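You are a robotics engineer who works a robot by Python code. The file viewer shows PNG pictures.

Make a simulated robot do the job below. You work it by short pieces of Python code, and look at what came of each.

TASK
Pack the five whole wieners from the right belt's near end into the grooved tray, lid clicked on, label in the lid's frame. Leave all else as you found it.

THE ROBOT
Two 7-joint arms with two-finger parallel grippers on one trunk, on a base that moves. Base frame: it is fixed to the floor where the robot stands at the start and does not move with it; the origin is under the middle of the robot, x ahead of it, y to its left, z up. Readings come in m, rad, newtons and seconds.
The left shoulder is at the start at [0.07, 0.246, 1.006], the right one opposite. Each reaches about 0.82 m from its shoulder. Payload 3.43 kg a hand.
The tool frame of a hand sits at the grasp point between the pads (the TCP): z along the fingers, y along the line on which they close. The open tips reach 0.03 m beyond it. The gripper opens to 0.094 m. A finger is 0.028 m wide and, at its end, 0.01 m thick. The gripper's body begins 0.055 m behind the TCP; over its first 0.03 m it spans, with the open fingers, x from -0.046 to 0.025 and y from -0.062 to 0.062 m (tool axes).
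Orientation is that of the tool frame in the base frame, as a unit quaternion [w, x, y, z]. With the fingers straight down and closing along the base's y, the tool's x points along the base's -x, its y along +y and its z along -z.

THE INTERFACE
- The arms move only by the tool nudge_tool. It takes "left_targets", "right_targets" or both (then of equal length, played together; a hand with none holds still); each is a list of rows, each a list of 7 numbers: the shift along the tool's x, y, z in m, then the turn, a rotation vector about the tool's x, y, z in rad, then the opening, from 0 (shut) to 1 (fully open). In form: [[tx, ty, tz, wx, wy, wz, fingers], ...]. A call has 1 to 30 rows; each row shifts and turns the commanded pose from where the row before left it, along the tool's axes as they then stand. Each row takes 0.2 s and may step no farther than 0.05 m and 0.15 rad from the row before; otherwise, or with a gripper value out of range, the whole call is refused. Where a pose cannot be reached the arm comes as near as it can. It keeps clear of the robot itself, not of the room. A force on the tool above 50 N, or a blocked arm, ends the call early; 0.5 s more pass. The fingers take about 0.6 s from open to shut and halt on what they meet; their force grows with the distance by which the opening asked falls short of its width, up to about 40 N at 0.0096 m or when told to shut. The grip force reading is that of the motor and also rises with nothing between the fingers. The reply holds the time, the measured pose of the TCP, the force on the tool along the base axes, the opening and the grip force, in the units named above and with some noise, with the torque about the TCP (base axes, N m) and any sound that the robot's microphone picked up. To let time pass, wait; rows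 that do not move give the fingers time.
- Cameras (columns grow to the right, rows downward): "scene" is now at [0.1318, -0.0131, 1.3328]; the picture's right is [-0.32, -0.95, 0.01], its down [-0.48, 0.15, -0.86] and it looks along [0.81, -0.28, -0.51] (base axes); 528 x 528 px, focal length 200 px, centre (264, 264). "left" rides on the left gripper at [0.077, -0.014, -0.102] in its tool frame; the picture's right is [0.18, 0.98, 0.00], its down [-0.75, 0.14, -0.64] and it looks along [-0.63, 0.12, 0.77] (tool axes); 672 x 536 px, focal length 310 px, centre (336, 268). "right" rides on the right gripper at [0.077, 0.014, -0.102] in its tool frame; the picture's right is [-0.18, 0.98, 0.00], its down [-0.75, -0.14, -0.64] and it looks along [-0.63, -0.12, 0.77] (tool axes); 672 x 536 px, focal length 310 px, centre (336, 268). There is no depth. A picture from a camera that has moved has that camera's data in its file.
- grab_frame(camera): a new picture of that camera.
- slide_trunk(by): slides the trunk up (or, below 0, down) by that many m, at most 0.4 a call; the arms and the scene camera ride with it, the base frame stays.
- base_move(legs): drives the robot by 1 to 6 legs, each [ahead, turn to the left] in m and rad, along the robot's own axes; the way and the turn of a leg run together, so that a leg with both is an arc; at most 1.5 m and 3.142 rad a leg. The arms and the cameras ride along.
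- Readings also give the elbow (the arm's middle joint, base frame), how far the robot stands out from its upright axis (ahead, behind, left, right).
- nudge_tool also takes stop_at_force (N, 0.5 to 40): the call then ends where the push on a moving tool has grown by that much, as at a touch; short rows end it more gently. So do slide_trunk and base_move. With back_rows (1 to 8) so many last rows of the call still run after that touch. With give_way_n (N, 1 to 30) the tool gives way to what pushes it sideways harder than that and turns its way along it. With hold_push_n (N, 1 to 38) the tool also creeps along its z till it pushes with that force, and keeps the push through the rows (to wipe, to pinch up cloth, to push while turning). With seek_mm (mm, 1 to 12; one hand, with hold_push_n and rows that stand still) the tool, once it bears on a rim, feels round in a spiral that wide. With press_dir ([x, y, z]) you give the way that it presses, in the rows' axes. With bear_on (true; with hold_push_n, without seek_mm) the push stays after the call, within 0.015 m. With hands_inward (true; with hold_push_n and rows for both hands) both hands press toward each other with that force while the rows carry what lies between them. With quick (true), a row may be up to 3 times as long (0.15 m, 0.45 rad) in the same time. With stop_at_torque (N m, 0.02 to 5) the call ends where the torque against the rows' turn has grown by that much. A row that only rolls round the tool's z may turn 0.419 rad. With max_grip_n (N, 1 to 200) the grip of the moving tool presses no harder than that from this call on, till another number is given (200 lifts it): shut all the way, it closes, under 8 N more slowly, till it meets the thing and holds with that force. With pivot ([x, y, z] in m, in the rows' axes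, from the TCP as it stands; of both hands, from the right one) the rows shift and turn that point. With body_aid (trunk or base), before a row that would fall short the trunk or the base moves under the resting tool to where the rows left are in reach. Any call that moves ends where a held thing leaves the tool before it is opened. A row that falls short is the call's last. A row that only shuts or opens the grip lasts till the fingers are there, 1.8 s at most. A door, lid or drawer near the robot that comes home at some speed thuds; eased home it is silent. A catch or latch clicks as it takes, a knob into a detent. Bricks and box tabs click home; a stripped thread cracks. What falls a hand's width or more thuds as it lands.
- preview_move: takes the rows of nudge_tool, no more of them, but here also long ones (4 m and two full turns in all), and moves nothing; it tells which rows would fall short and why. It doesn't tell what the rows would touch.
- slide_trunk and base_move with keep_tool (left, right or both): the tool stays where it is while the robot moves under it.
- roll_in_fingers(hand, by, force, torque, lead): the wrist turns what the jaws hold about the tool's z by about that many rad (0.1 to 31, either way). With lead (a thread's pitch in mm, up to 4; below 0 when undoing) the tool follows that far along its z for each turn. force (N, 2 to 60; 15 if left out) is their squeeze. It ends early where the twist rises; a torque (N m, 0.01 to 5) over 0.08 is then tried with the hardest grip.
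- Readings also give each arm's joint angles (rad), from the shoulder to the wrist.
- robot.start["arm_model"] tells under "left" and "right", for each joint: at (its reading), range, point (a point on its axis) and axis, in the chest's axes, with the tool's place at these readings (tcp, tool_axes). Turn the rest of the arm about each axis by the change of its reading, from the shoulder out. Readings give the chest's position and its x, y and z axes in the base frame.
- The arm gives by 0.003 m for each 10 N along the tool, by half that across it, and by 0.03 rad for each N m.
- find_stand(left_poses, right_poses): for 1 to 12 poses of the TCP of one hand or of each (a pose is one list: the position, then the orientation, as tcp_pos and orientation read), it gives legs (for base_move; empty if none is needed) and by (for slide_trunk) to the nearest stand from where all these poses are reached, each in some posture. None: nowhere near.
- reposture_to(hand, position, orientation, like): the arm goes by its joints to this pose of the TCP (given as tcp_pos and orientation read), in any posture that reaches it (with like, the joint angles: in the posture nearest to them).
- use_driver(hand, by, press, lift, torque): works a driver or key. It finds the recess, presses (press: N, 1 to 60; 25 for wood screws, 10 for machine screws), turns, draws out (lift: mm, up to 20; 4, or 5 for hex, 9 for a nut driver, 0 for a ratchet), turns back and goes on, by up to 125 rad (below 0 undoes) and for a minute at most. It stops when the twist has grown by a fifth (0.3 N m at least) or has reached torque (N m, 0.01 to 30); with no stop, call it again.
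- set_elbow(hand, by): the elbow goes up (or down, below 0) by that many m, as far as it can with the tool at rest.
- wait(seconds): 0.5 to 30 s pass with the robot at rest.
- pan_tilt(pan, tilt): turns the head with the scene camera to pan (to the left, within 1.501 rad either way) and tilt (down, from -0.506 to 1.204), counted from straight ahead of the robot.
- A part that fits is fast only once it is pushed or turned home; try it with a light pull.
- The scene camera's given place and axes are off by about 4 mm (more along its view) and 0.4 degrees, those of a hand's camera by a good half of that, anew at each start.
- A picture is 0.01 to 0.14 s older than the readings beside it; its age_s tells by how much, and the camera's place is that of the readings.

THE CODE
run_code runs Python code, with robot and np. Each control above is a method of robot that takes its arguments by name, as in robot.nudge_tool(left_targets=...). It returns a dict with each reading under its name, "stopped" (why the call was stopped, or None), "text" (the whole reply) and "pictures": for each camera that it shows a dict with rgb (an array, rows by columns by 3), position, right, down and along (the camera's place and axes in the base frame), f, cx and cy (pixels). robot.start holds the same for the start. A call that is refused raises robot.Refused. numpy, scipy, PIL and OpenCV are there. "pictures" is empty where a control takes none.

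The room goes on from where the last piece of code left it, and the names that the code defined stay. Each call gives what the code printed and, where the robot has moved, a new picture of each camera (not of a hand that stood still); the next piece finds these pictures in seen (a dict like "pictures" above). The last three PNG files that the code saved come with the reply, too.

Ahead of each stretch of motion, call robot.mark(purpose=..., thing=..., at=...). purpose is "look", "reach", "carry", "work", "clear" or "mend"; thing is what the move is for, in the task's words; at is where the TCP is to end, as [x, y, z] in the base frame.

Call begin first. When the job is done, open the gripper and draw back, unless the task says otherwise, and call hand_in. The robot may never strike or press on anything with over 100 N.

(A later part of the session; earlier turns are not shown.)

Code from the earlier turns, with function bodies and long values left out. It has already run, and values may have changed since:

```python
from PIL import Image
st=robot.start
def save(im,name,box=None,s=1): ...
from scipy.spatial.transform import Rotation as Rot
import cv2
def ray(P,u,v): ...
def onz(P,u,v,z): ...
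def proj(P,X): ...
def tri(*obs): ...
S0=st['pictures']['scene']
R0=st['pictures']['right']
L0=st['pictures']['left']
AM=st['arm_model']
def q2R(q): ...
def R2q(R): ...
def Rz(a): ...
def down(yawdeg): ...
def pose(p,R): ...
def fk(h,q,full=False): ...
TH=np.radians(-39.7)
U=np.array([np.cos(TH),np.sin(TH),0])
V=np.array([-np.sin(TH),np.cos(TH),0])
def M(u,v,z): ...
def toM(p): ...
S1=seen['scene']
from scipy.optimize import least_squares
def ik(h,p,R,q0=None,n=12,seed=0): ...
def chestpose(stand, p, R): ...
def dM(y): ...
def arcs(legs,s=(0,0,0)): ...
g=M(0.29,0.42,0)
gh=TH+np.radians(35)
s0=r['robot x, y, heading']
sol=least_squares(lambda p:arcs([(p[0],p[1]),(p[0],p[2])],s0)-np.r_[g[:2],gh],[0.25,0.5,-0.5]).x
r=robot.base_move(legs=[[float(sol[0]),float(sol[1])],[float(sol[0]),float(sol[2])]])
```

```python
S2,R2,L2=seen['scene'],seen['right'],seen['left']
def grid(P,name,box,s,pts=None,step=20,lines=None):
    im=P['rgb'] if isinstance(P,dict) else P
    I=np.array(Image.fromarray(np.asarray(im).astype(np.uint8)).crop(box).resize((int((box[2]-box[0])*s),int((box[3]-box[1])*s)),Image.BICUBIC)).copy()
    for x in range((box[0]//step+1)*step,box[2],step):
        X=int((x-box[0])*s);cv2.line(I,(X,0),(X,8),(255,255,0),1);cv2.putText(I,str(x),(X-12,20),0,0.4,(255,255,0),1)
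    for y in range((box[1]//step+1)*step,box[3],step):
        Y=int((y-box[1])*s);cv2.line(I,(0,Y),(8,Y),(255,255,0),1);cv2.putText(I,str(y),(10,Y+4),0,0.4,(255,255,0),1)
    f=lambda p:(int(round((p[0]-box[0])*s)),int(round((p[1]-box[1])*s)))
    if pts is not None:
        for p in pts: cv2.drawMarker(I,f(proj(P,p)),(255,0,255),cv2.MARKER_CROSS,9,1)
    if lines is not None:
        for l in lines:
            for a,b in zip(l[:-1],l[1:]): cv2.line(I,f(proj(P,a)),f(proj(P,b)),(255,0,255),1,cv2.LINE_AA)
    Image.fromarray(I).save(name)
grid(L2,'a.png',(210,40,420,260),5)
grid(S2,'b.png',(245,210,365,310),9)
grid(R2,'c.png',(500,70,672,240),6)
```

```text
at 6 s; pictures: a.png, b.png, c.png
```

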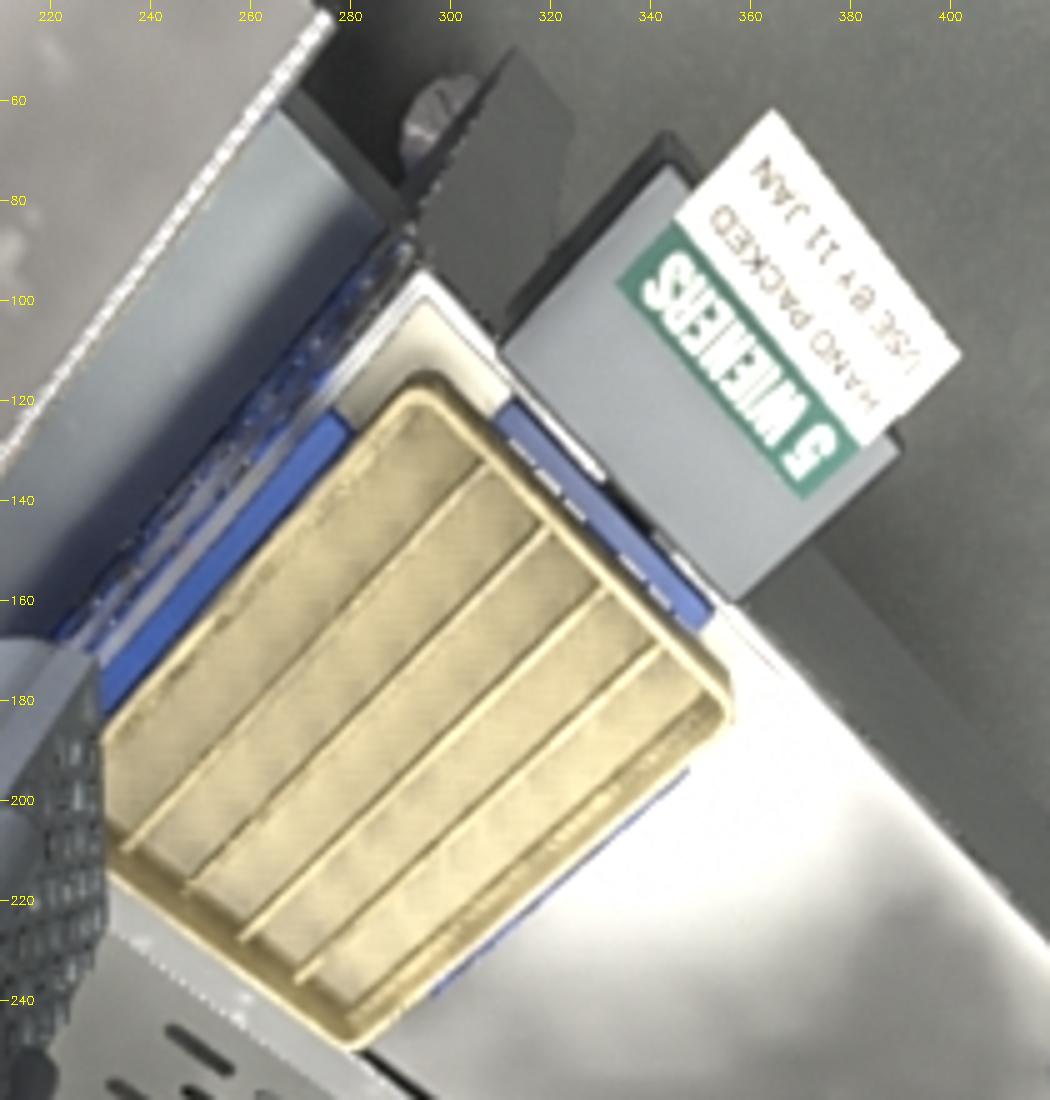

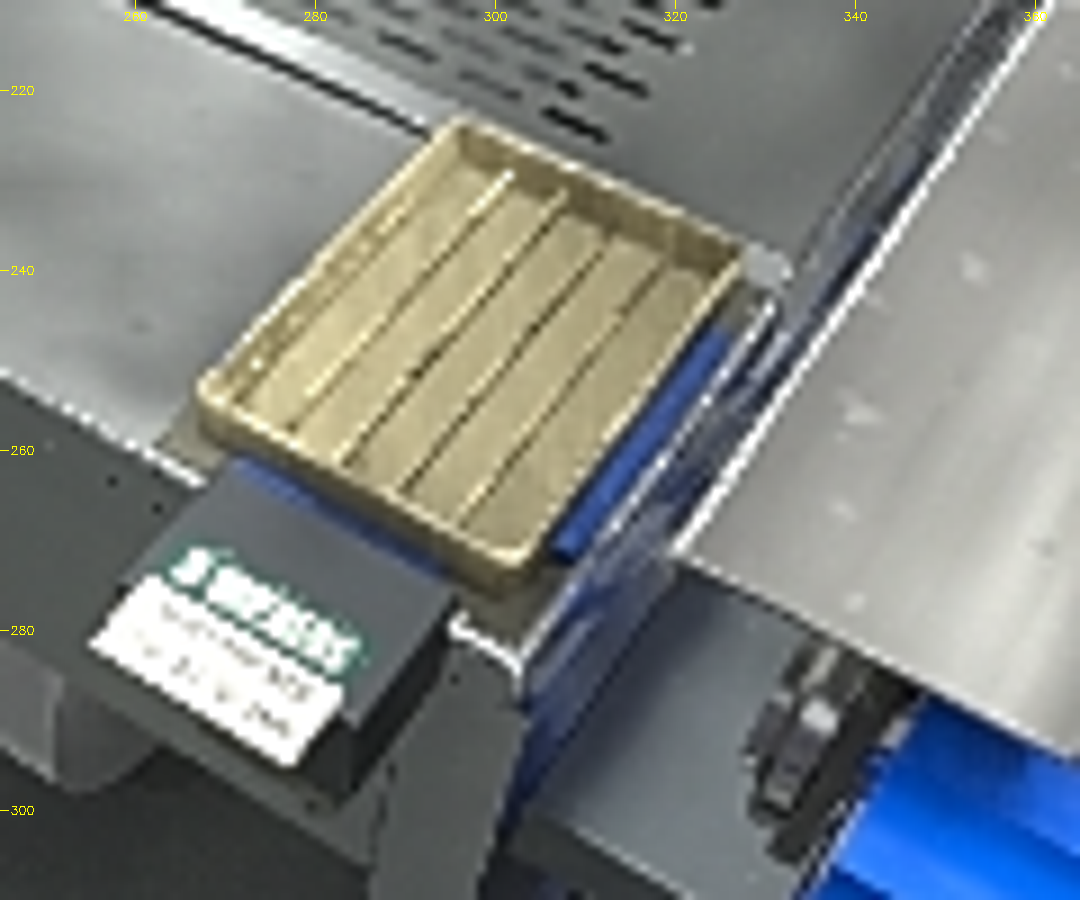

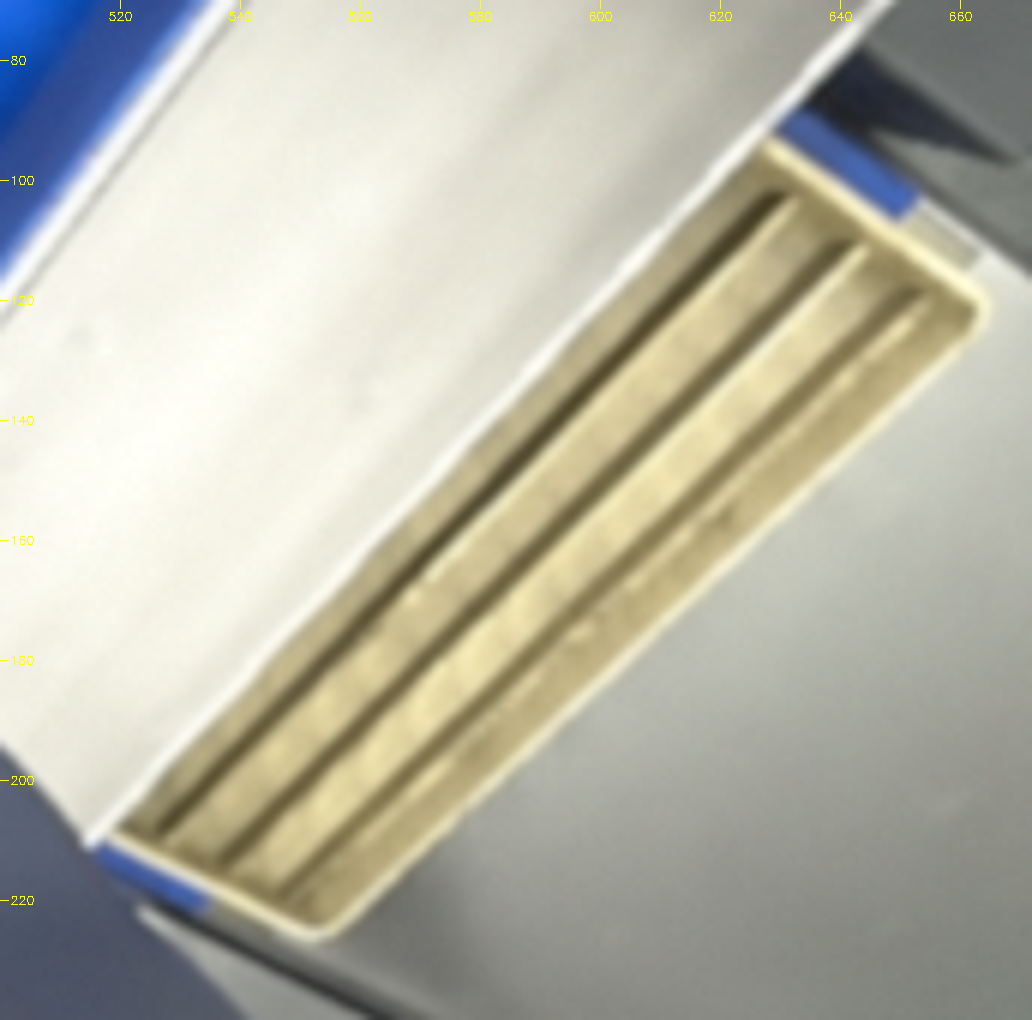

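```python
l=lambda x,y:(L2,210+x/5,40+y/5)
s=lambda x,y:(S2,245+x/9,210+y/9)
rr=lambda x,y:(R2,500+x/6,70+y/6)
def T(n,*o):
    X,e=tri(*o);print(n,toM(X),e);return X
T('tray NL',l(742,706),s(192,390),rr(995,305))
T('tray NL',l(742,706),rr(995,305))
T('tray FL',l(350,1056),s(456,112),rr(318,946))
T('tray FL',l(350,1056),rr(318,946))
T('tray NR',l(414,380),s(518,568))
T('rib4 near',l(655,650),rr(862,246))
T('rib4 far',l(298,980),s(511,174),rr(234,866))
T('rib3 near',l(604,592),rr(795,200))
T('rib3 far',l(241,938),s(562,190),rr(170,835))
T('lab NL',l(962,354),s(88,643))
T('lab NR',l(773,109),s(290,770))
T('lab FL',l(806,500),s(187,535))
T('lab FR',l(615,280),s(372,650))
T('lab NL',l(962,354),(R0,646.6,312))
T('lab NR',l(773,109),(R0,626,299.2))
T('hold NR',l(668,165),s(355,728))
T('hold FR',l(500,352),s(455,590))
T('hold FL',l(737,598),s(232,475))
T('guard',l(333,22),s(672,548))
T('w3 L',(R2,125,20),(S1,340+366/6,130+298/6))
T('w4 L',(R2,204,122),(S1,340+276/6,130+226/6))
T('w5 L',(R2,149,150),(S1,340+381/6,130+222/6))
T('w6 L',(R2,116,181),(S1,340+457/6,130+208/6))
T('lid NR',(L2,379,316),(S2,214,219))
T('lid NR',(R2,651,268),(S2,214,219))
T('lid FR',(R2,651,268),(L2,379,316),(S2,237,203))
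```

```text
tray NL [0.7235 0.7162 0.8401] [0.0021, 0.0055, 0.0035]
tray NL [0.723  0.7142 0.8381] [0.0007, 0.0007]
tray FL [0.8985 0.7153 0.8423] [0.0008, 0.0038, 0.0037]
tray FL [0.8982 0.7141 0.8408] [0.0019, 0.0019]
tray NR [0.7237 0.5939 0.8421] [0.0016, 0.0016]
rib4 near [0.7284 0.6846 0.833 ] [0.0036, 0.0036]
rib4 far [0.8931 0.6868 0.8305] [0.0017, 0.0028, 0.0041]
rib3 near [0.7279 0.6636 0.8319] [0.003, 0.003]
rib3 far [0.8931 0.6642 0.832 ] [0.0012, 0.0047, 0.005]
lab NL [0.6224 0.6844 0.8446] [0.0029, 0.0029]
lab NR [0.6231 0.6135 0.8407] [0.0017, 0.0017]
lab FL [0.672  0.6834 0.846 ] [0.0023, 0.0023]
lab FR [0.6723 0.6144 0.8408] [0.0029, 0.0029]
lab NL [0.6225 0.6832 0.8392] [0.0008, 0.0008]
lab NR [0.6223 0.6124 0.8376] [0.0013, 0.0013]
hold NR [0.6475 0.6057 0.8379] [0.0022, 0.0022]
hold FR [0.7029 0.6046 0.8453] [0.0021, 0.0021]
hold FL [0.7031 0.6895 0.8415] [0.0002, 0.0002]
guard [0.661  0.5408 0.964 ] [0.0014, 0.0014]
w3 L [0.8692 0.1428 0.9591] [0.0014, 0.0014]
w4 L [0.918  0.2099 0.9604] [0.0014, 0.0014]
w5 L [0.9672 0.1643 0.9589] [0.0024, 0.0024]
w6 L [1.016  0.1345 0.9587] [0.0031, 0.0031]
lid NR [ 1.5242  1.9431 -0.1416] [0.0267, 0.0267]
lid NR [0.9109 1.1721 0.6667] [0.0207, 0.0207]
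lid FR [0.8938 0.9783 0.8195] [0.0051, 0.0037, 0.0034]
at 6 s; pictures: none, as the robot has not moved
```

```python
robot.mark(purpose='reach',thing='wieners on the right belt',at=[float(x) for x in r['right_tcp_pos']])
r=robot.slide_trunk(by=0.12,keep_tool='both')
print(r['stopped'])
robot.mark(purpose='look',thing='wieners and grooved tray',at=[float(x) for x in r['right_tcp_pos']])
r=robot.pan_tilt(pan=-0.5,tilt=0.8)
print(r['text'])
```

```text
None
t: 9.5
left_tcp_pos: [0.9032, 0.045, 1.1546]
left_orientation: [0.001, 0.04, 0.999, -0.002]
left_wrist_force: [-0.8, 0.3, -0.5]
left_torque: [-0.01, 0.03, -0.01]
left_gripper_width: 0.0939
left_grip_force: 0.0
left_joint angles: [2.278, 0.113, 1.403, 1.417, 1.627, 1.969, -2.527]
left_elbow: [0.8051, 0.3665, 1.3105]
right_tcp_pos: [0.8715, -0.3082, 1.1581]
right_orientation: [-0.001, 0.039, 0.999, -0.001]
right_wrist_force: [-0.2, 0.5, -0.6]
right_torque: [0.02, 0.03, 0.0]
right_gripper_width: 0.0938
right_grip_force: 0.0
right_joint angles: [2.908, -0.211, -0.675, 1.766, 0.787, -1.587, -0.248]
right_elbow: [0.6325, -0.0761, 1.3981]
trunk travel left (down, up): [-0.706, 0.134]
robot x, y, heading: [0.4936, 0.1411, -0.082]
stands out: [0.477, 0.272, 0.315, 0.478]
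chest position: [0.4907, 0.1391, 1.1258]
chest axes: [[0.9968, -0.08, -0.0002], [0.08, 0.9968, 0.0001], [0.0001, -0.0001, 1.0]]
head pan, tilt: [-0.499, 0.801]
at 9 s; pictures: scene
```

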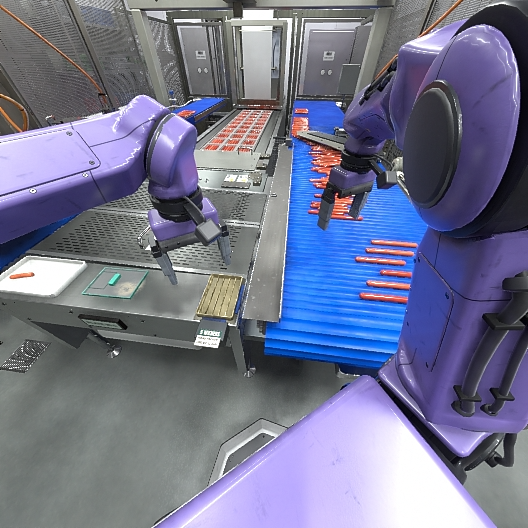

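```python
S3=seen['scene']
from scipy.ndimage import gaussian_filter1d
from scipy.spatial.transform import Slerp
LAST=r
GR={'left':1.0,'right':1.0}
def cur(h): return np.array(LAST[h+'_tcp_pos']),q2R(LAST[h+'_orientation'])
def dense(p0,R0_,g0,wps,rnd=0.03):
    # wps: list of (pos,R or None,grip or None); corners rounded with quadratic blends
    P=[np.array(p0)]+[np.array(w[0],float) for w in wps]
    Rs=[R0_];G=[g0]
    for w in wps:
        Rs.append(Rs[-1] if w[1] is None else w[1]);G.append(G[-1] if len(w)<3 or w[2] is None else w[2])
    n=len(wps);Ls=[max(np.linalg.norm(P[i+1]-P[i]),0.3*Rot.from_matrix(Rs[i].T@Rs[i+1]).magnitude(),1e-5) for i in range(n)]
    cs=np.r_[0,np.cumsum(Ls)];ss=np.linspace(0,cs[-1],600);P=np.array(P)
    lin=lambda t:np.array([np.interp(t,cs,P[:,k]) for k in range(3)]).T
    X=lin(ss)
    for i in range(1,n):
        d=min(rnd,Ls[i-1]*.5,Ls[i]*.5);m=np.abs(ss-cs[i])<d;t=((ss[m]-cs[i]+d)/(2*d))[:,None]
        X[m]=(1-t)**2*lin(cs[i]-d)+2*t*(1-t)*P[i]+t**2*lin(cs[i]+d)
    RR=Slerp(cs,Rot.from_matrix(np.array(Rs)))(ss)
    return X,RR,np.interp(ss,cs,G)
def plan(h,wps,v=0.045,w=0.14,rnd=0.04,n=None,start=None):
    p0,R0_=cur(h) if start is None else start
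    X,RR,G=dense(p0,R0_,GR[h],wps,rnd)
    c=np.r_[0,np.cumsum(np.maximum(np.maximum(np.linalg.norm(np.diff(X,axis=0),axis=1)/v,(RR[:-1].inv()*RR[1:]).magnitude()/w),1e-9))]
    def prof(k):
        a=np.ones(k)
        for i,x in enumerate((0.4,0.8)):
            if i<k: a[i]=min(a[i],x)
        for i,x in enumerate((0.3,0.65)):
            if i<k: a[-1-i]=min(a[-1-i],x)
        return a
    k=1
    while prof(k).sum()<c[-1]: k+=1
    if n: k=max(k,n)
    t=np.cumsum(prof(k));t=t/t[-1]*c[-1]
    idx=np.clip(np.searchsorted(c,t),0,len(c)-1);idx[-1]=len(c)-1
    rows=[];p,R=p0,R0_
    for i in idx:
        Rn=RR[int(i)].as_matrix()
        rows.append([float(x) for x in np.r_[R.T@(X[i]-p),Rot.from_matrix(R.T@Rn).as_rotvec(),np.clip(G[i],0,1)]]);p,R=X[i],Rn
    return rows
def show(r,hs=('left','right')):
    print('t',r['t'],'stopped:',r['stopped'])
    for h in hs:
        R=q2R(r[h+'_orientation'])
        print(' ',h,toM(r[h+'_tcp_pos']),'x',toM(R[:,0]).round(3),'z',toM(R[:,2]).round(3),'F',r[h+'_wrist_force'],'w',r[h+'_gripper_width'],'gf',r[h+'_grip_force'],'q',r[h+'_joint angles'],'elb',toM(r[h+'_elbow']).round(2))
    known=('t:','left_','right_','trunk','robot x','stands','chest','head')
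    for ln in r['text'].split('\n'):
        if not ln.startswith(known) or 'mean' in ln: print('  >',ln)
def nudge(quiet=False,**kw):
    global LAST
    r=robot.nudge_tool(**kw);LAST=r
    hs=[h for h in ('left','right') if h+'_targets' in kw]
    for h in hs: GR[h]=kw[h+'_targets'][-1][6]
    if not quiet or r['stopped']: show(r,hs)
    return r
def go(h,wps,v=0.045,w=0.14,rnd=0.04,n=None,tail=(),**kw):
    rows=plan(h,wps,v,w,rnd,n)+list(tail)
    assert len(rows)<=30,len(rows)
    return nudge(**{h+'_targets':rows},**kw)
def mark(purpose,thing,at): robot.mark(purpose=purpose,thing=thing,at=[float(x) for x in at])
def tiltM(y,t):  # yaw y, fingers leaning away from the camera side by t degrees
    return dM(y)@Rot.from_rotvec([0,-np.radians(t),0]).as_matrix()
print(toM(tiltM(0,15)[:,2]))
for p in [(360,296),(367,283),(381,272.5),(355,259),(366,249.5),(371,241.5)]: print(toM(onz(S3,*p,0.96)))
for p in [(82,294),(132,299),(148,271),(104,267),(114,279)]: print('lid',toM(onz(S3,*p,0.825)))
OPEN=0.042/0.094
wr=[(M(0.770,0.153,1.06),dM(-90),OPEN)];wl=[(M(0.62,1.0,1.03),tiltM(0,15),0.55)]
rr_=plan('right',wr);rl=plan('left',wl,n=len(rr_));print(len(rr_),len(rl))
print(robot.preview_move(left_targets=rl,right_targets=rr_)['text'])
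grid(S3,'a.png',(70,250,170,320),10)
grid(R2,'b.png',(0,0,240,200),4)
```

```text
[ 0.2588  0.     -0.9659]
[0.7676 0.2282 0.96  ]
[0.8182 0.1972 0.96  ]
[0.8665 0.1436 0.96  ]
[0.9193 0.2123 0.96  ]
[0.9726 0.1644 0.96  ]
[1.02   0.1358 0.96  ]
lid [0.7639 1.1714 0.825 ]
lid [0.7642 0.9769 0.825 ]
lid [0.899  0.9896 0.825 ]
lid [0.8995 1.1819 0.825 ]
lid [0.8439 1.1    0.825 ]
18 18
left hand would fall short: row 10, 11, 12, 13, 14, 15, 16, 17, 18 (row 10: joint 7 at its end (1 is at the shoulder); short by 0.015 m and 0.035 rad; another posture of the arm reaches the last pose; with body_aid the robot looks for a place from which the rows are in reach)
at 9 s; pictures: scene, a.png, b.png
```

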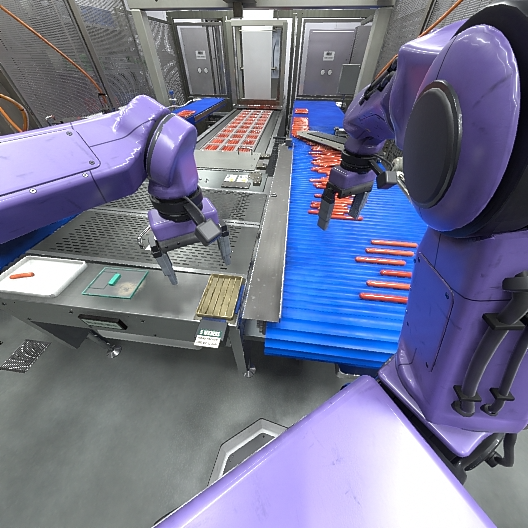

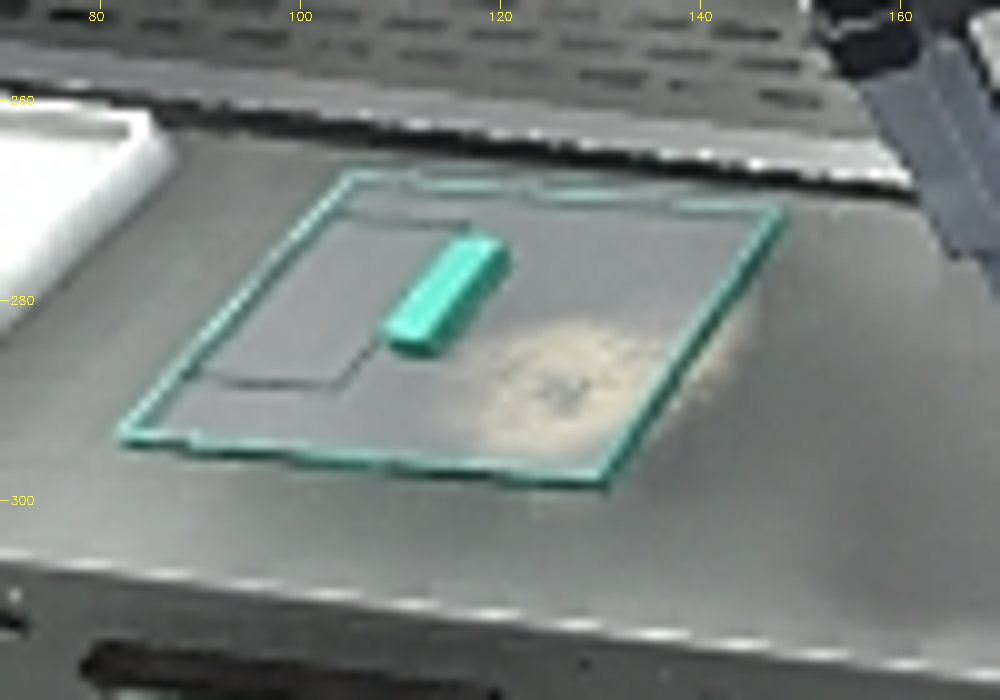

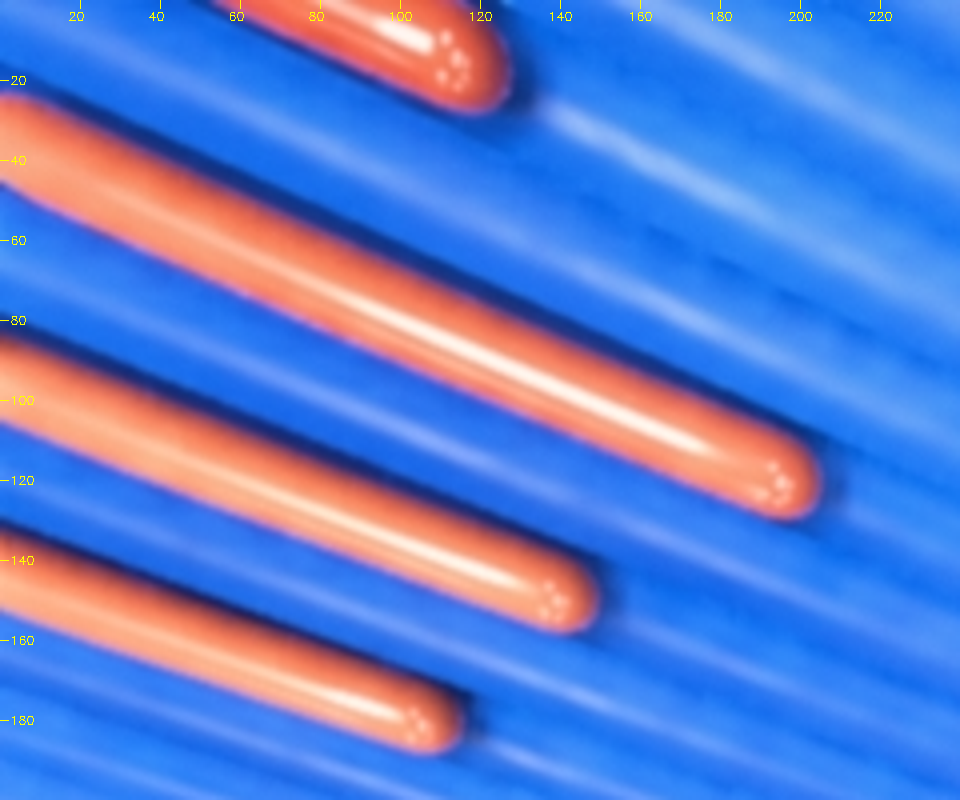

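```python
wl=[(M(0.60,1.0,1.05),dM(160),0.55)]
rl=plan('left',wl,n=len(rr_));rr_=plan('right',wr,n=len(rl));print(len(rr_),len(rl))
pv=robot.preview_move(left_targets=rl,right_targets=rr_)['text'];print(pv)
if 'fall short' not in pv:
    mark('reach','first wiener',wr[-1][0])
    r=nudge(left_targets=rl,right_targets=rr_)
```

```text
18 18
every row is in reach
t 13.7 stopped: None
  left [0.5995 1.0003 1.0519] x [ 0.938 -0.347  0.002] z [ 0.002  0.    -1.   ] F [-0.1, -0.8, -0.5] w 0.0506 gf 0.1 q [2.133, 0.726, 1.028, 1.309, 1.407, 1.873, -1.101] elb [0.27 0.92 1.24]
  right [0.7679 0.1544 1.0588] x [0.007 1.    0.002] z [ 0.001  0.002 -1.   ] F [0.1, 0.0, -0.7] w 0.0421 gf 0.0 q [2.726, -0.29, -1.227, 2.253, 0.918, -1.279, 1.063] elb [0.56 0.38 1.38]
  > left joints allow a turn about the tool's z of: [1.92, -4.189]
  > right joints allow a turn about the tool's z of: [0.524, -4.189]
at 14 s; pictures: scene, right, left
```

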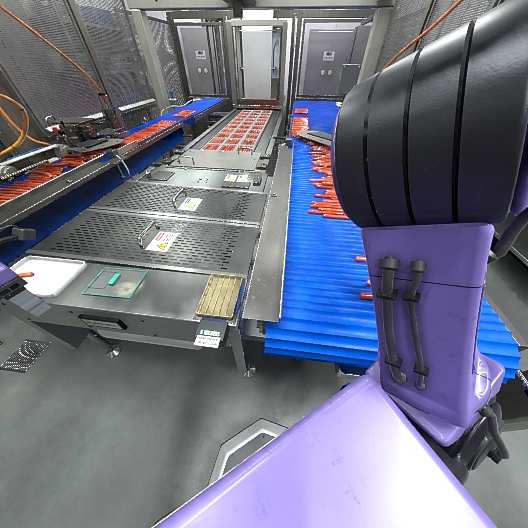

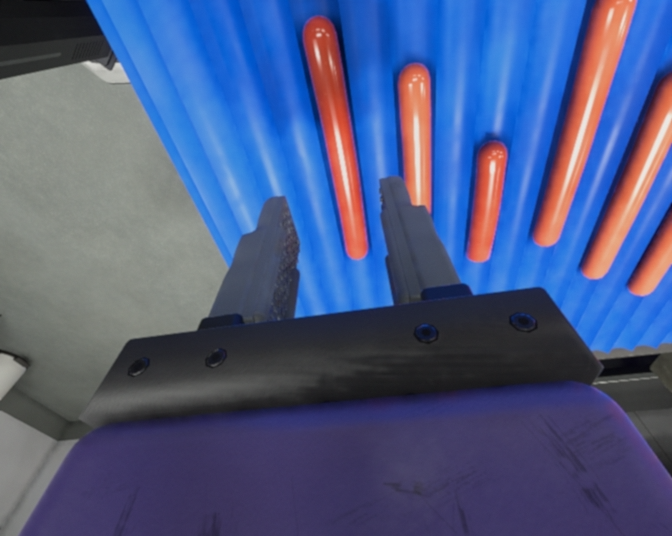

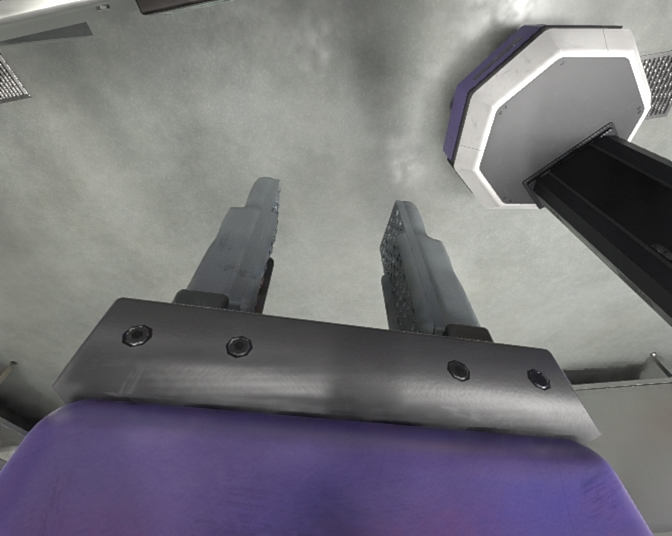

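```python
R3=seen['right'];r3=LAST
def redpts(P):
    im=P['rgb'].astype(float);f=im[...,0]-im[...,2]
    m=((im[...,0]>im[...,2])&(im[...,0]>120)&((f>35)|(im.min(2)>215))).astype(np.uint8)
    F=cv2.resize(f,None,fx=4,fy=4,interpolation=cv2.INTER_LINEAR);mm=cv2.resize(cv2.dilate(m,np.ones((5,5),np.uint8)),None,fx=4,fy=4,interpolation=cv2.INTER_NEAREST)
    cs,_=cv2.findContours(((F>5)&(mm>0)).astype(np.uint8),cv2.RETR_EXTERNAL,cv2.CHAIN_APPROX_NONE)
    p=np.vstack([c[::4,0] for c in cs if len(c)>60]).astype(float);p=(p+0.5)/4
    H,W=f.shape;p=p[(p[:,0]>2)&(p[:,1]>2)&(p[:,0]<W-2)&(p[:,1]<H-2)]
    blue=cv2.dilate((f<-60).astype(np.uint8),np.ones((7,7),np.uint8))
    return p[blue[p[:,1].astype(int),p[:,0].astype(int)]>0]
def rays(P,p):
    d=np.array(P['along'])+np.outer((p[:,0]-P['cx'])/P['f'],P['right'])+np.outer((p[:,1]-P['cy'])/P['f'],P['down'])
    return d/np.linalg.norm(d,axis=1)[:,None]
def segd(o,d,A,B):
    e=B-A;w=A-o
    wp=w-d*(d@w)[:,None];ep=e-d*(d@e)[:,None]
    t=np.clip(-(wp*ep).sum(1)/(ep*ep).sum(1),0,1)
    return np.linalg.norm(wp+ep*t[:,None],axis=1)
def capAB(x):
    c=M(*x[:3]);a=V*np.cos(x[3])-U*np.sin(x[3]);h=x[4]/2-x[5];return c-a*h,c+a*h
def fitw(Ps,x0,free=(0,1,2,3,4,5)):
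    x=np.array(x0,float);D=[(np.array(P['position']),rays(P,redpts(P))) for P in Ps];free=list(free)
    for tol in (0.009,0.004,0.002):
        sel=[(o,d[np.abs(segd(o,d,*capAB(x))-x[5])<tol]) for o,d in D]
        def res(y):
            z=x.copy();z[free]=y;return np.concatenate([segd(o,d,*capAB(z))-z[5] for o,d in sel])
        s_=least_squares(res,x[free],loss='soft_l1',f_scale=0.0005);x[free]=s_.x
    return x,[len(d) for o,d in sel],round(float(np.std(s_.fun)),5)
W0={1:(.768,.152),2:(.818,.12),4:(.918,.133),5:(.968,.087),6:(1.017,.057)}
print(3,fitw([R2,R3],[.868,.097,.96,0,.092,.009]))
for k,(u,v) in W0.items():
    if k>3: print(k,fitw([R2,R3],[u,v,.96,0,.157,.009]))
    else: print(k,fitw([R0,R3],[u,v,.96,0,.157,.009]))
p,R=cur('right');w=LAST['right_gripper_width']
print(R.T@(R3['position']-p))
grid(R3,'a.png',(230,150,450,330),5,lines=[[p+R@np.array([x,sg*w/2,z]) for x,z in [(0.014,-0.02),(0.014,0.03),(-0.014,0.03),(-0.014,-0.02)]] for sg in (1,-1)])
```

```text
3 (array([ 0.8665,  0.1042,  0.9681, -0.0109,  0.0907,  0.008 ]), [90, 263], 0.00048)
1 (array([ 0.7734,  0.1493,  0.9536, -0.0096,  0.1599,  0.0087]), [72, 459], 0.00041)
2 (array([0.8233, 0.119 , 0.9523, 0.0067, 0.1585, 0.0088]), [40, 279], 0.00032)
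4 (array([ 0.917 ,  0.1368,  0.9645, -0.0058,  0.1508,  0.0081]), [411, 513], 0.00041)
5 (array([ 0.967 ,  0.091 ,  0.9615, -0.0031,  0.1518,  0.0083]), [300, 242], 0.00036)
6 (array([ 1.0162,  0.0597,  0.9598, -0.0005,  0.1525,  0.0082]), [231, 135], 0.00042)
[ 0.0764  0.0154 -0.1023]
at 14 s; pictures: a.png
```

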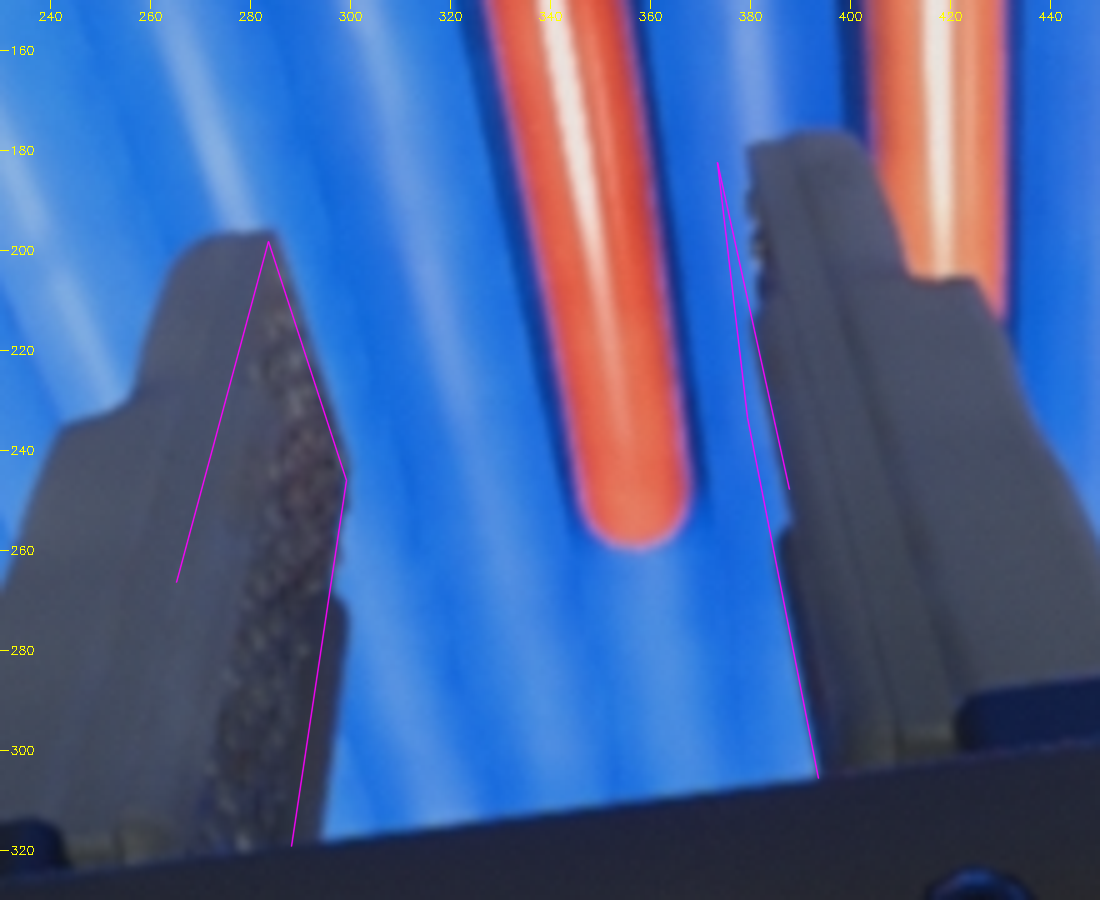

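```python
for i in range(4):
    g=robot.grab_frame(camera='right');P=g['pictures']['right']
    print(toM(P['position']),P['along'],[k for k in g.keys()][:6] if i==0 else '', toM(g['right_tcp_pos']) if 'right_tcp_pos' in g else '')
print(g['text'])
print(toM(R3['position']),R3['along'])
for P,rd in ((R0,st),(R3,r3)):
    R=q2R(rd['right_orientation']);print(R.T@(P['position']-rd['right_tcp_pos']),R.T@P['right'],R.T@P['along'])
```

```text
[0.7837 0.2305 1.1613] [-0.4946 -0.4064 -0.7683] ['stopped', 'text', 'taken', 'pictures'] 
[0.7837 0.2305 1.1613] [-0.4946 -0.4064 -0.7683]  
[0.7837 0.2305 1.1613] [-0.4946 -0.4064 -0.7683]  
[0.7837 0.2305 1.1613] [-0.4946 -0.4064 -0.7683]  
taken
[0.7837 0.2305 1.1613] [-0.4946 -0.4064 -0.7683]
[ 0.0755  0.0139 -0.1017] [-0.1839  0.983  -0.0005] [-0.6317 -0.1179  0.7662]
[ 0.0764  0.0154 -0.1023] [-0.1853  0.9827 -0.0021] [-0.6308 -0.1172  0.7671]
at 14 s; pictures: none, as the robot has not moved
```

```python
def mount(h):
    ph=np.radians(10.6)*(1 if h=='right' else -1);a=np.radians(40)
    al=np.array([-np.sin(a)*np.cos(ph),-np.sin(a)*np.sin(ph),np.cos(a)]);ri=np.array([-np.sin(ph),np.cos(ph),0])
    return np.array([0.0767,0.0143*np.sign(ph),-0.102]),np.array([ri,np.cross(al,ri),al]).T
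def camR(P):
    A=np.array([P['right'],P['down'],P['along']]).T;u_,_,v_=np.linalg.svd(A);return u_@v_
def tcp_of(h,P):
    c,C=mount(h);R=camR(P)@C.T;return np.array(P['position'])-R@c,R
def pic(c): return robot.grab_frame(camera=c)['pictures'][c]
def cur(h): return tcp_of(h,pic(h))
for h,P,rd in (('right',R0,st),('right',R3,r3),('left',L0,st),('left',seen['left'],r3)):
    p,R=tcp_of(h,P);print(h,p-rd[h+'_tcp_pos'],Rot.from_matrix(R.T@q2R(rd[h+'_orientation'])).as_rotvec())
for P in (S0,S1,S2,S3):P['cam']='scene'
for P in (R0,R2,R3):P['cam']='right'
L3=seen['left']
for P in (L0,L2,L3):P['cam']='left'
CAL={c:np.zeros(6) for c in ('scene','left','right')}
def cal(P,C=None):
    e=(C or CAL)[P['cam']];A=camR(P);A2=A@cv2.Rodrigues(np.array(e[3:6]))[0]
    Q=dict(P);Q['position']=np.array(P['position'])+A@e[:3];Q['right'],Q['down'],Q['along']=A2.T;return Q
grid(R0,'a.png',(190,150,480,290),4)
grid(L3,'b.png',(220,160,450,290),5)
grid(S3,'c.png',(185,265,295,355),10)
```

```text
right [ 0.0012 -0.0004 -0.0003] [ 0.0005 -0.0002  0.    ]
right [ 0.0008 -0.0009  0.0002] [ 0.0024 -0.0011 -0.0013]
left [-0.     -0.001   0.0001] [-0.0022 -0.0005 -0.0007]
left [ 0.0007 -0.0009 -0.0011] [-0.0006  0.0011  0.0007]
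at 14 s; pictures: a.png, b.png, c.png
```

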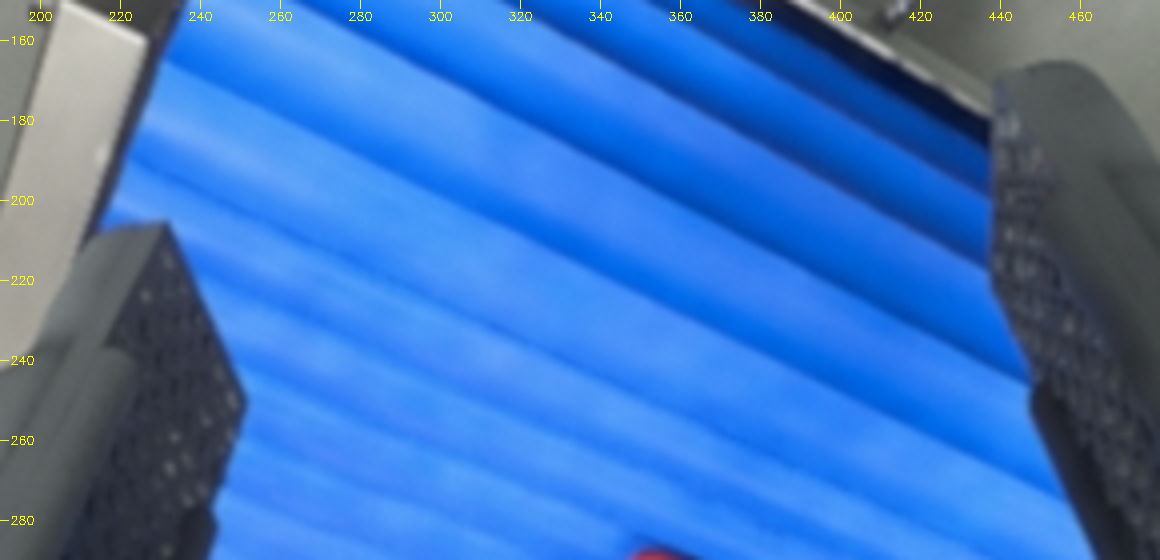

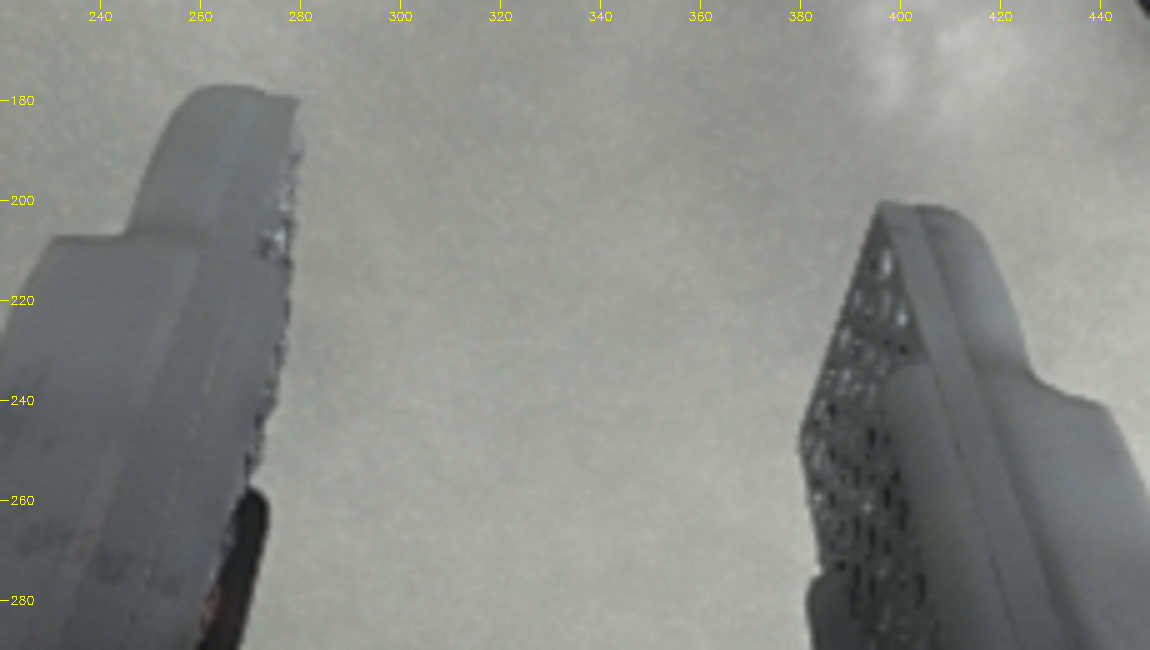

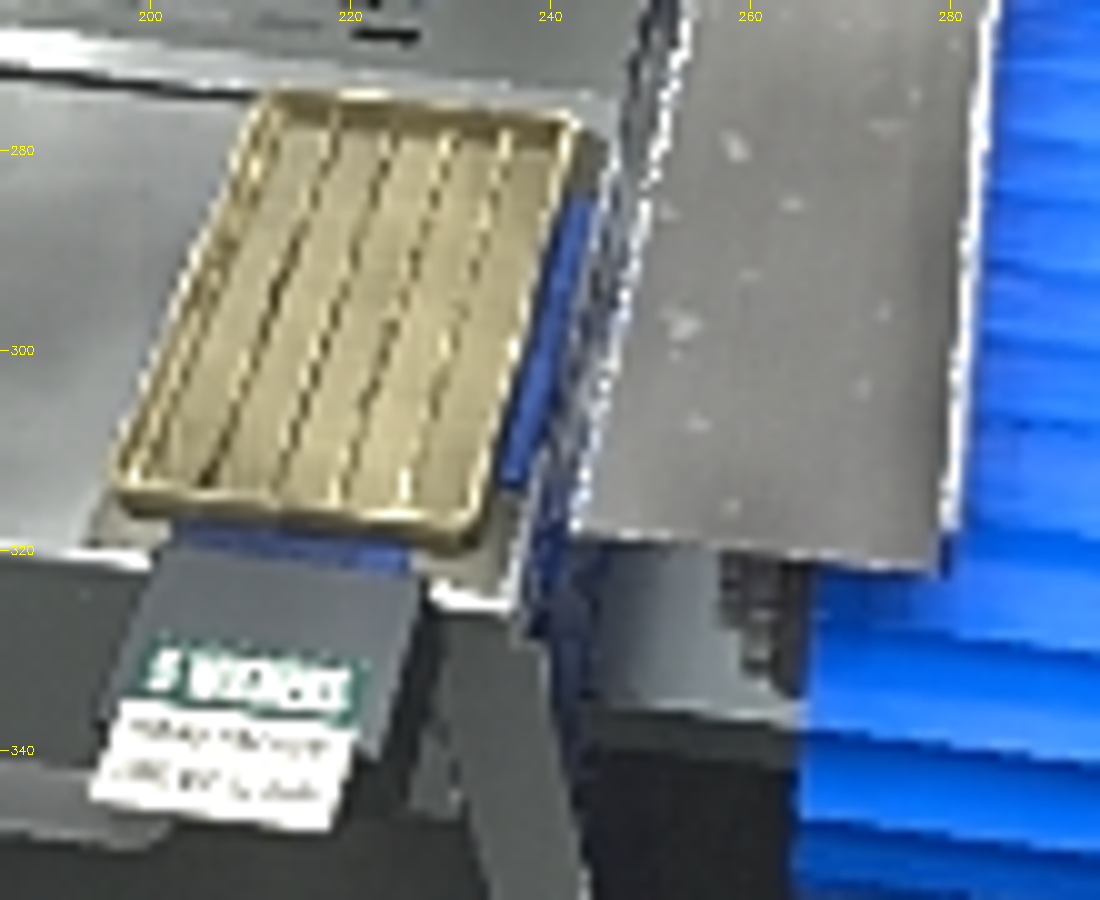

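```python
s3=lambda x,y:(S3,185+x/10,265+y/10)
PTS={'trayNL':[l(742,706),s(192,390),rr(995,305),s3(110,494)],
'trayFL':[l(350,1056),s(456,112),rr(318,946),s3(258,88)],
'trayNR':[l(414,380),s(518,568),s3(482,525)],
'trayFR':[s(750,247),s3(584,113)],
'rib4n':[l(655,650),rr(862,246)],'rib4f':[l(298,980),s(511,174),rr(234,866)],
'rib3n':[l(604,592),rr(795,200)],'rib3f':[l(241,938),s(562,190),rr(170,835)],
'labNL':[l(962,354),s(88,643),(R0,646.6,312),s3(87,800)],
'labNR':[l(773,109),s(290,770),(R0,626,299.2),s3(330,833)],
'labFL':[l(806,500),s(187,535),s3(147,640)],'labFR':[l(615,280),s(372,650),s3(372,662)],
'holdNR':[l(668,165),s(355,728),s3(377,757)],'holdFR':[l(500,352),s(455,590),s3(422,577)],
'guard':[l(333,22),s(672,548),s3(570,537)]}
TIPS=[(R3,0.0421,(.014,-1),(285,196)),(R3,0.0421,(-.014,-1),(300.3,244)),(R3,0.0421,(.014,1),(379.5,179.3)),
(R0,0.0938,(.014,-1),(231.7,205)),(R0,0.0938,(-.014,-1),(252,251)),(R0,0.0938,(.014,1),(438,168.3)),(R0,0.0938,(-.014,1),(437.3,221)),
(L3,0.0506,(.014,-1),(280,179.5)),(L3,0.0506,(.014,1),(396,200)),(L3,0.0506,(-.014,1),(379.5,248.5))]
Wk={1:(.770,.151),2:(.82,.12),3:(.868,.099),4:(.918,.133),5:(.968,.089),6:(1.017,.058)}
views=[R0,R2,R3,L0,S0,S1,S3]
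RP=[redpts(P) for P in views]
names=list(PTS)
x0=np.r_[np.zeros(18),0.959,0,0.155,0.0085,0.095,0.0,np.array(list(Wk.values())).ravel(),np.concatenate([tri(*PTS[n])[0] for n in names])]
def unpack(x):
    C={'scene':x[0:6],'left':x[6:12],'right':x[12:18]}
    W={k:np.r_[x[24+2*i:26+2*i],x[18],x[19],x[22] if k==3 else x[20],x[21]] for i,k in enumerate(Wk)}
    return C,W,dict(zip(names,x[36:].reshape(-1,3)))
x=x0.copy()
for tol in (0.007,0.004,0.0025):
    C,W,X=unpack(x);SEL=[]
    for P,pp in zip(views,RP):
        Q=cal(P,C);d=rays(Q,pp)
        E=np.array([np.abs(segd(Q['position'],d,*capAB(W[k]))-W[k][5]) for k in W])
        SEL.append({k:pp[(E[i]<tol)&(E.argmin(0)==i)] for i,k in enumerate(W)})
    def res(x,parts=False):
        C,W,X=unpack(x);a=[];b=[];c=[]
        for P,se in zip(views,SEL):
            Q=cal(P,C)
            for k,pp in se.items():
                if len(pp): a.append((segd(Q['position'],rays(Q,pp),*capAB(W[k]))-W[k][5])/np.linalg.norm(M(*W[k][:3])-Q['position'])*Q['f']*min(1,np.sqrt(8/len(pp)))/0.5)
        for n in names:
            for P,u,v in PTS[n]: b.append((proj(cal(P,C),X[n])-[u,v])/0.6)
        for P,w,(tx,sg),uv in TIPS:
            p,R=tcp_of(P['cam'],P);c.append((proj(cal(P,C),p+R@np.array([tx,sg*(w/2+x[23]),0.03]))-uv)/0.8)
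        pr=np.r_[C['scene']/[.004,.004,.008,.007,.007,.007],C['left']/([.002]*3+[.004]*3),C['right']/([.002]*3+[.004]*3)]
        out=[np.concatenate(a),np.concatenate(b),np.concatenate(c),pr]
        return out if parts else np.concatenate(out)
    so=least_squares(res,x,loss='soft_l1',f_scale=1.5,x_scale=0.001);x=so.x
print([np.sqrt(np.mean(e**2)).round(2) for e in res(x,True)])
C,W,X=unpack(x)
print(C,x[23]);print(W)
for n in names: print(n,toM(X[n]))
print('sd',np.sqrt(np.diag(np.linalg.inv(so.jac.T@so.jac)))[:26])
```

```text
[np.float64(0.23), np.float64(0.69), np.float64(0.66), np.float64(0.74)]
{'scene': array([ 0.0025,  0.0017,  0.0073, -0.0014,  0.0009, -0.0081]), 'left': array([ 0.0005,  0.0001,  0.0019,  0.0027,  0.0045, -0.005 ]), 'right': array([-0.0006,  0.0004,  0.    , -0.006 ,  0.002 ,  0.0007])} 0.0012852639555256354
{1: array([ 0.773 ,  0.1488,  0.9577, -0.0042,  0.1579,  0.0081]), 2: array([ 0.8217,  0.1186,  0.9577, -0.0042,  0.1579,  0.0081]), 3: array([ 0.8712,  0.0954,  0.9577, -0.0042,  0.0974,  0.0081]), 4: array([ 0.9219,  0.1325,  0.9577, -0.0042,  0.1579,  0.0081]), 5: array([ 0.9715,  0.087 ,  0.9577, -0.0042,  0.1579,  0.0081]), 6: array([ 1.02  ,  0.0566,  0.9577, -0.0042,  0.1579,  0.0081])}
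trayNL [0.7236 0.7165 0.8372]
trayFL [0.8997 0.7182 0.8383]
trayNR [0.7238 0.5934 0.8404]
trayFR [0.9055 0.5948 0.833 ]
rib4n [0.7285 0.6866 0.8319]
rib4f [0.8943 0.6894 0.8272]
rib3n [0.7282 0.6657 0.8307]
rib3f [0.8945 0.6663 0.8278]
labNL [0.6222 0.6816 0.8451]
labNR [0.6226 0.6118 0.843 ]
labFL [0.6711 0.6814 0.8461]
labFR [0.6718 0.6121 0.8433]
holdNR [0.6472 0.6041 0.8388]
holdFR [0.7026 0.6037 0.8445]
guard [0.6618 0.5405 0.9606]
sd [0.0014 0.0015 0.0012 0.002  0.0021 0.0013 0.0004 0.0004 0.0011 0.0021
 0.0016 0.0017 0.0002 0.0003 0.0006 0.0017 0.001  0.0009 0.0007 0.002
 0.0005 0.0001 0.0009 0.0002 0.0002 0.0005]
at 14 s; pictures: none, as the robot has not moved
```

```python
CAL=C;WW={k:v.copy() for k,v in W.items()}
mark('reach','first wiener',M(0.773,0.149,0.9845))
r=go('right',[(M(0.773,0.149,1.003),dM(-90.2),0.032/0.094)],v=0.03)
R4=pic('right');R4['cam']='right'
print(toM(cur('right')[0]))
print(fitw([cal(R3),cal(R4)],WW[1]),fitw([cal(R4)],WW[1],(0,1,3)))
```

```text
t 15.0 stopped: None
  right [0.7718 0.1496 1.0037] x [-0.     1.    -0.007] z [ 0.001 -0.007 -1.   ] F [0.2, 0.6, 0.4] w 0.0327 gf 0.0 q [2.649, -0.187, -1.169, 2.297, 0.962, -1.08, 0.918] elb [0.59 0.37 1.38]
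  > right joints allow a turn about the tool's z of: [2.269, -4.189]
[0.7726 0.1492 1.0026]
(array([ 0.7731,  0.1497,  0.9583, -0.0071,  0.1565,  0.0085]), [459, 444], 0.0004) (array([ 0.7729,  0.1494,  0.9577, -0.0028,  0.1579,  0.0081]), [445], 0.00046)
at 15 s; pictures: scene, right
```

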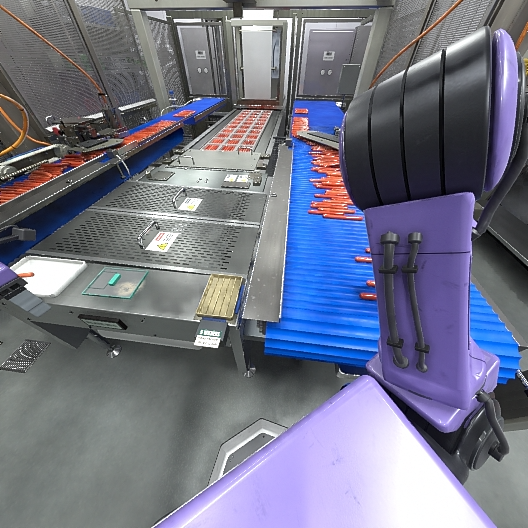

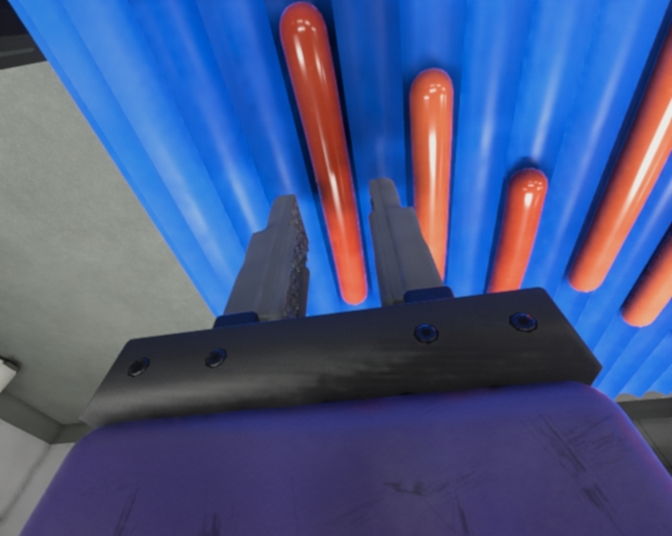

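```python
r=go('right',[(M(0.773,0.1495,0.9848),dM(-90.2),0.026/0.094)],v=0.008,stop_at_force=4)
print(toM(cur('right')[0]))
if not r['stopped']:
    r=nudge(right_targets=[[0,0,0,0,0,0,0.0]],max_grip_n=8)
    print(toM(cur('right')[0]))
```

```text
t 16.4 stopped: None
  right [0.7722 0.1489 0.9856] x [-0.002  1.     0.004] z [-0.003  0.004 -1.   ] F [-0.3, -0.2, -0.1] w 0.027 gf 0.0 q [2.635, -0.143, -1.143, 2.306, 0.976, -1.019, 0.874] elb [0.6  0.36 1.38]
  > right joints allow a turn about the tool's z of: [2.269, -4.189]
[0.7729 0.149  0.9843]
t 17.6 stopped: None
  right [0.7726 0.1491 0.986 ] x [0.006 1.    0.004] z [-0.     0.004 -1.   ] F [-0.1, 0.6, -0.3] w 0.0169 gf 7.1 q [2.634, -0.145, -1.143, 2.304, 0.976, -1.021, 0.885] elb [0.6  0.36 1.37]
  > left_mean force: [0.06, -0.13, -0.11]
  > right_mean force: [0.1, -0.02, -0.15]
  > right joints allow a turn about the tool's z of: [2.269, -4.189]
[0.7735 0.1485 0.986 ]
at 18 s; pictures: scene, right
```

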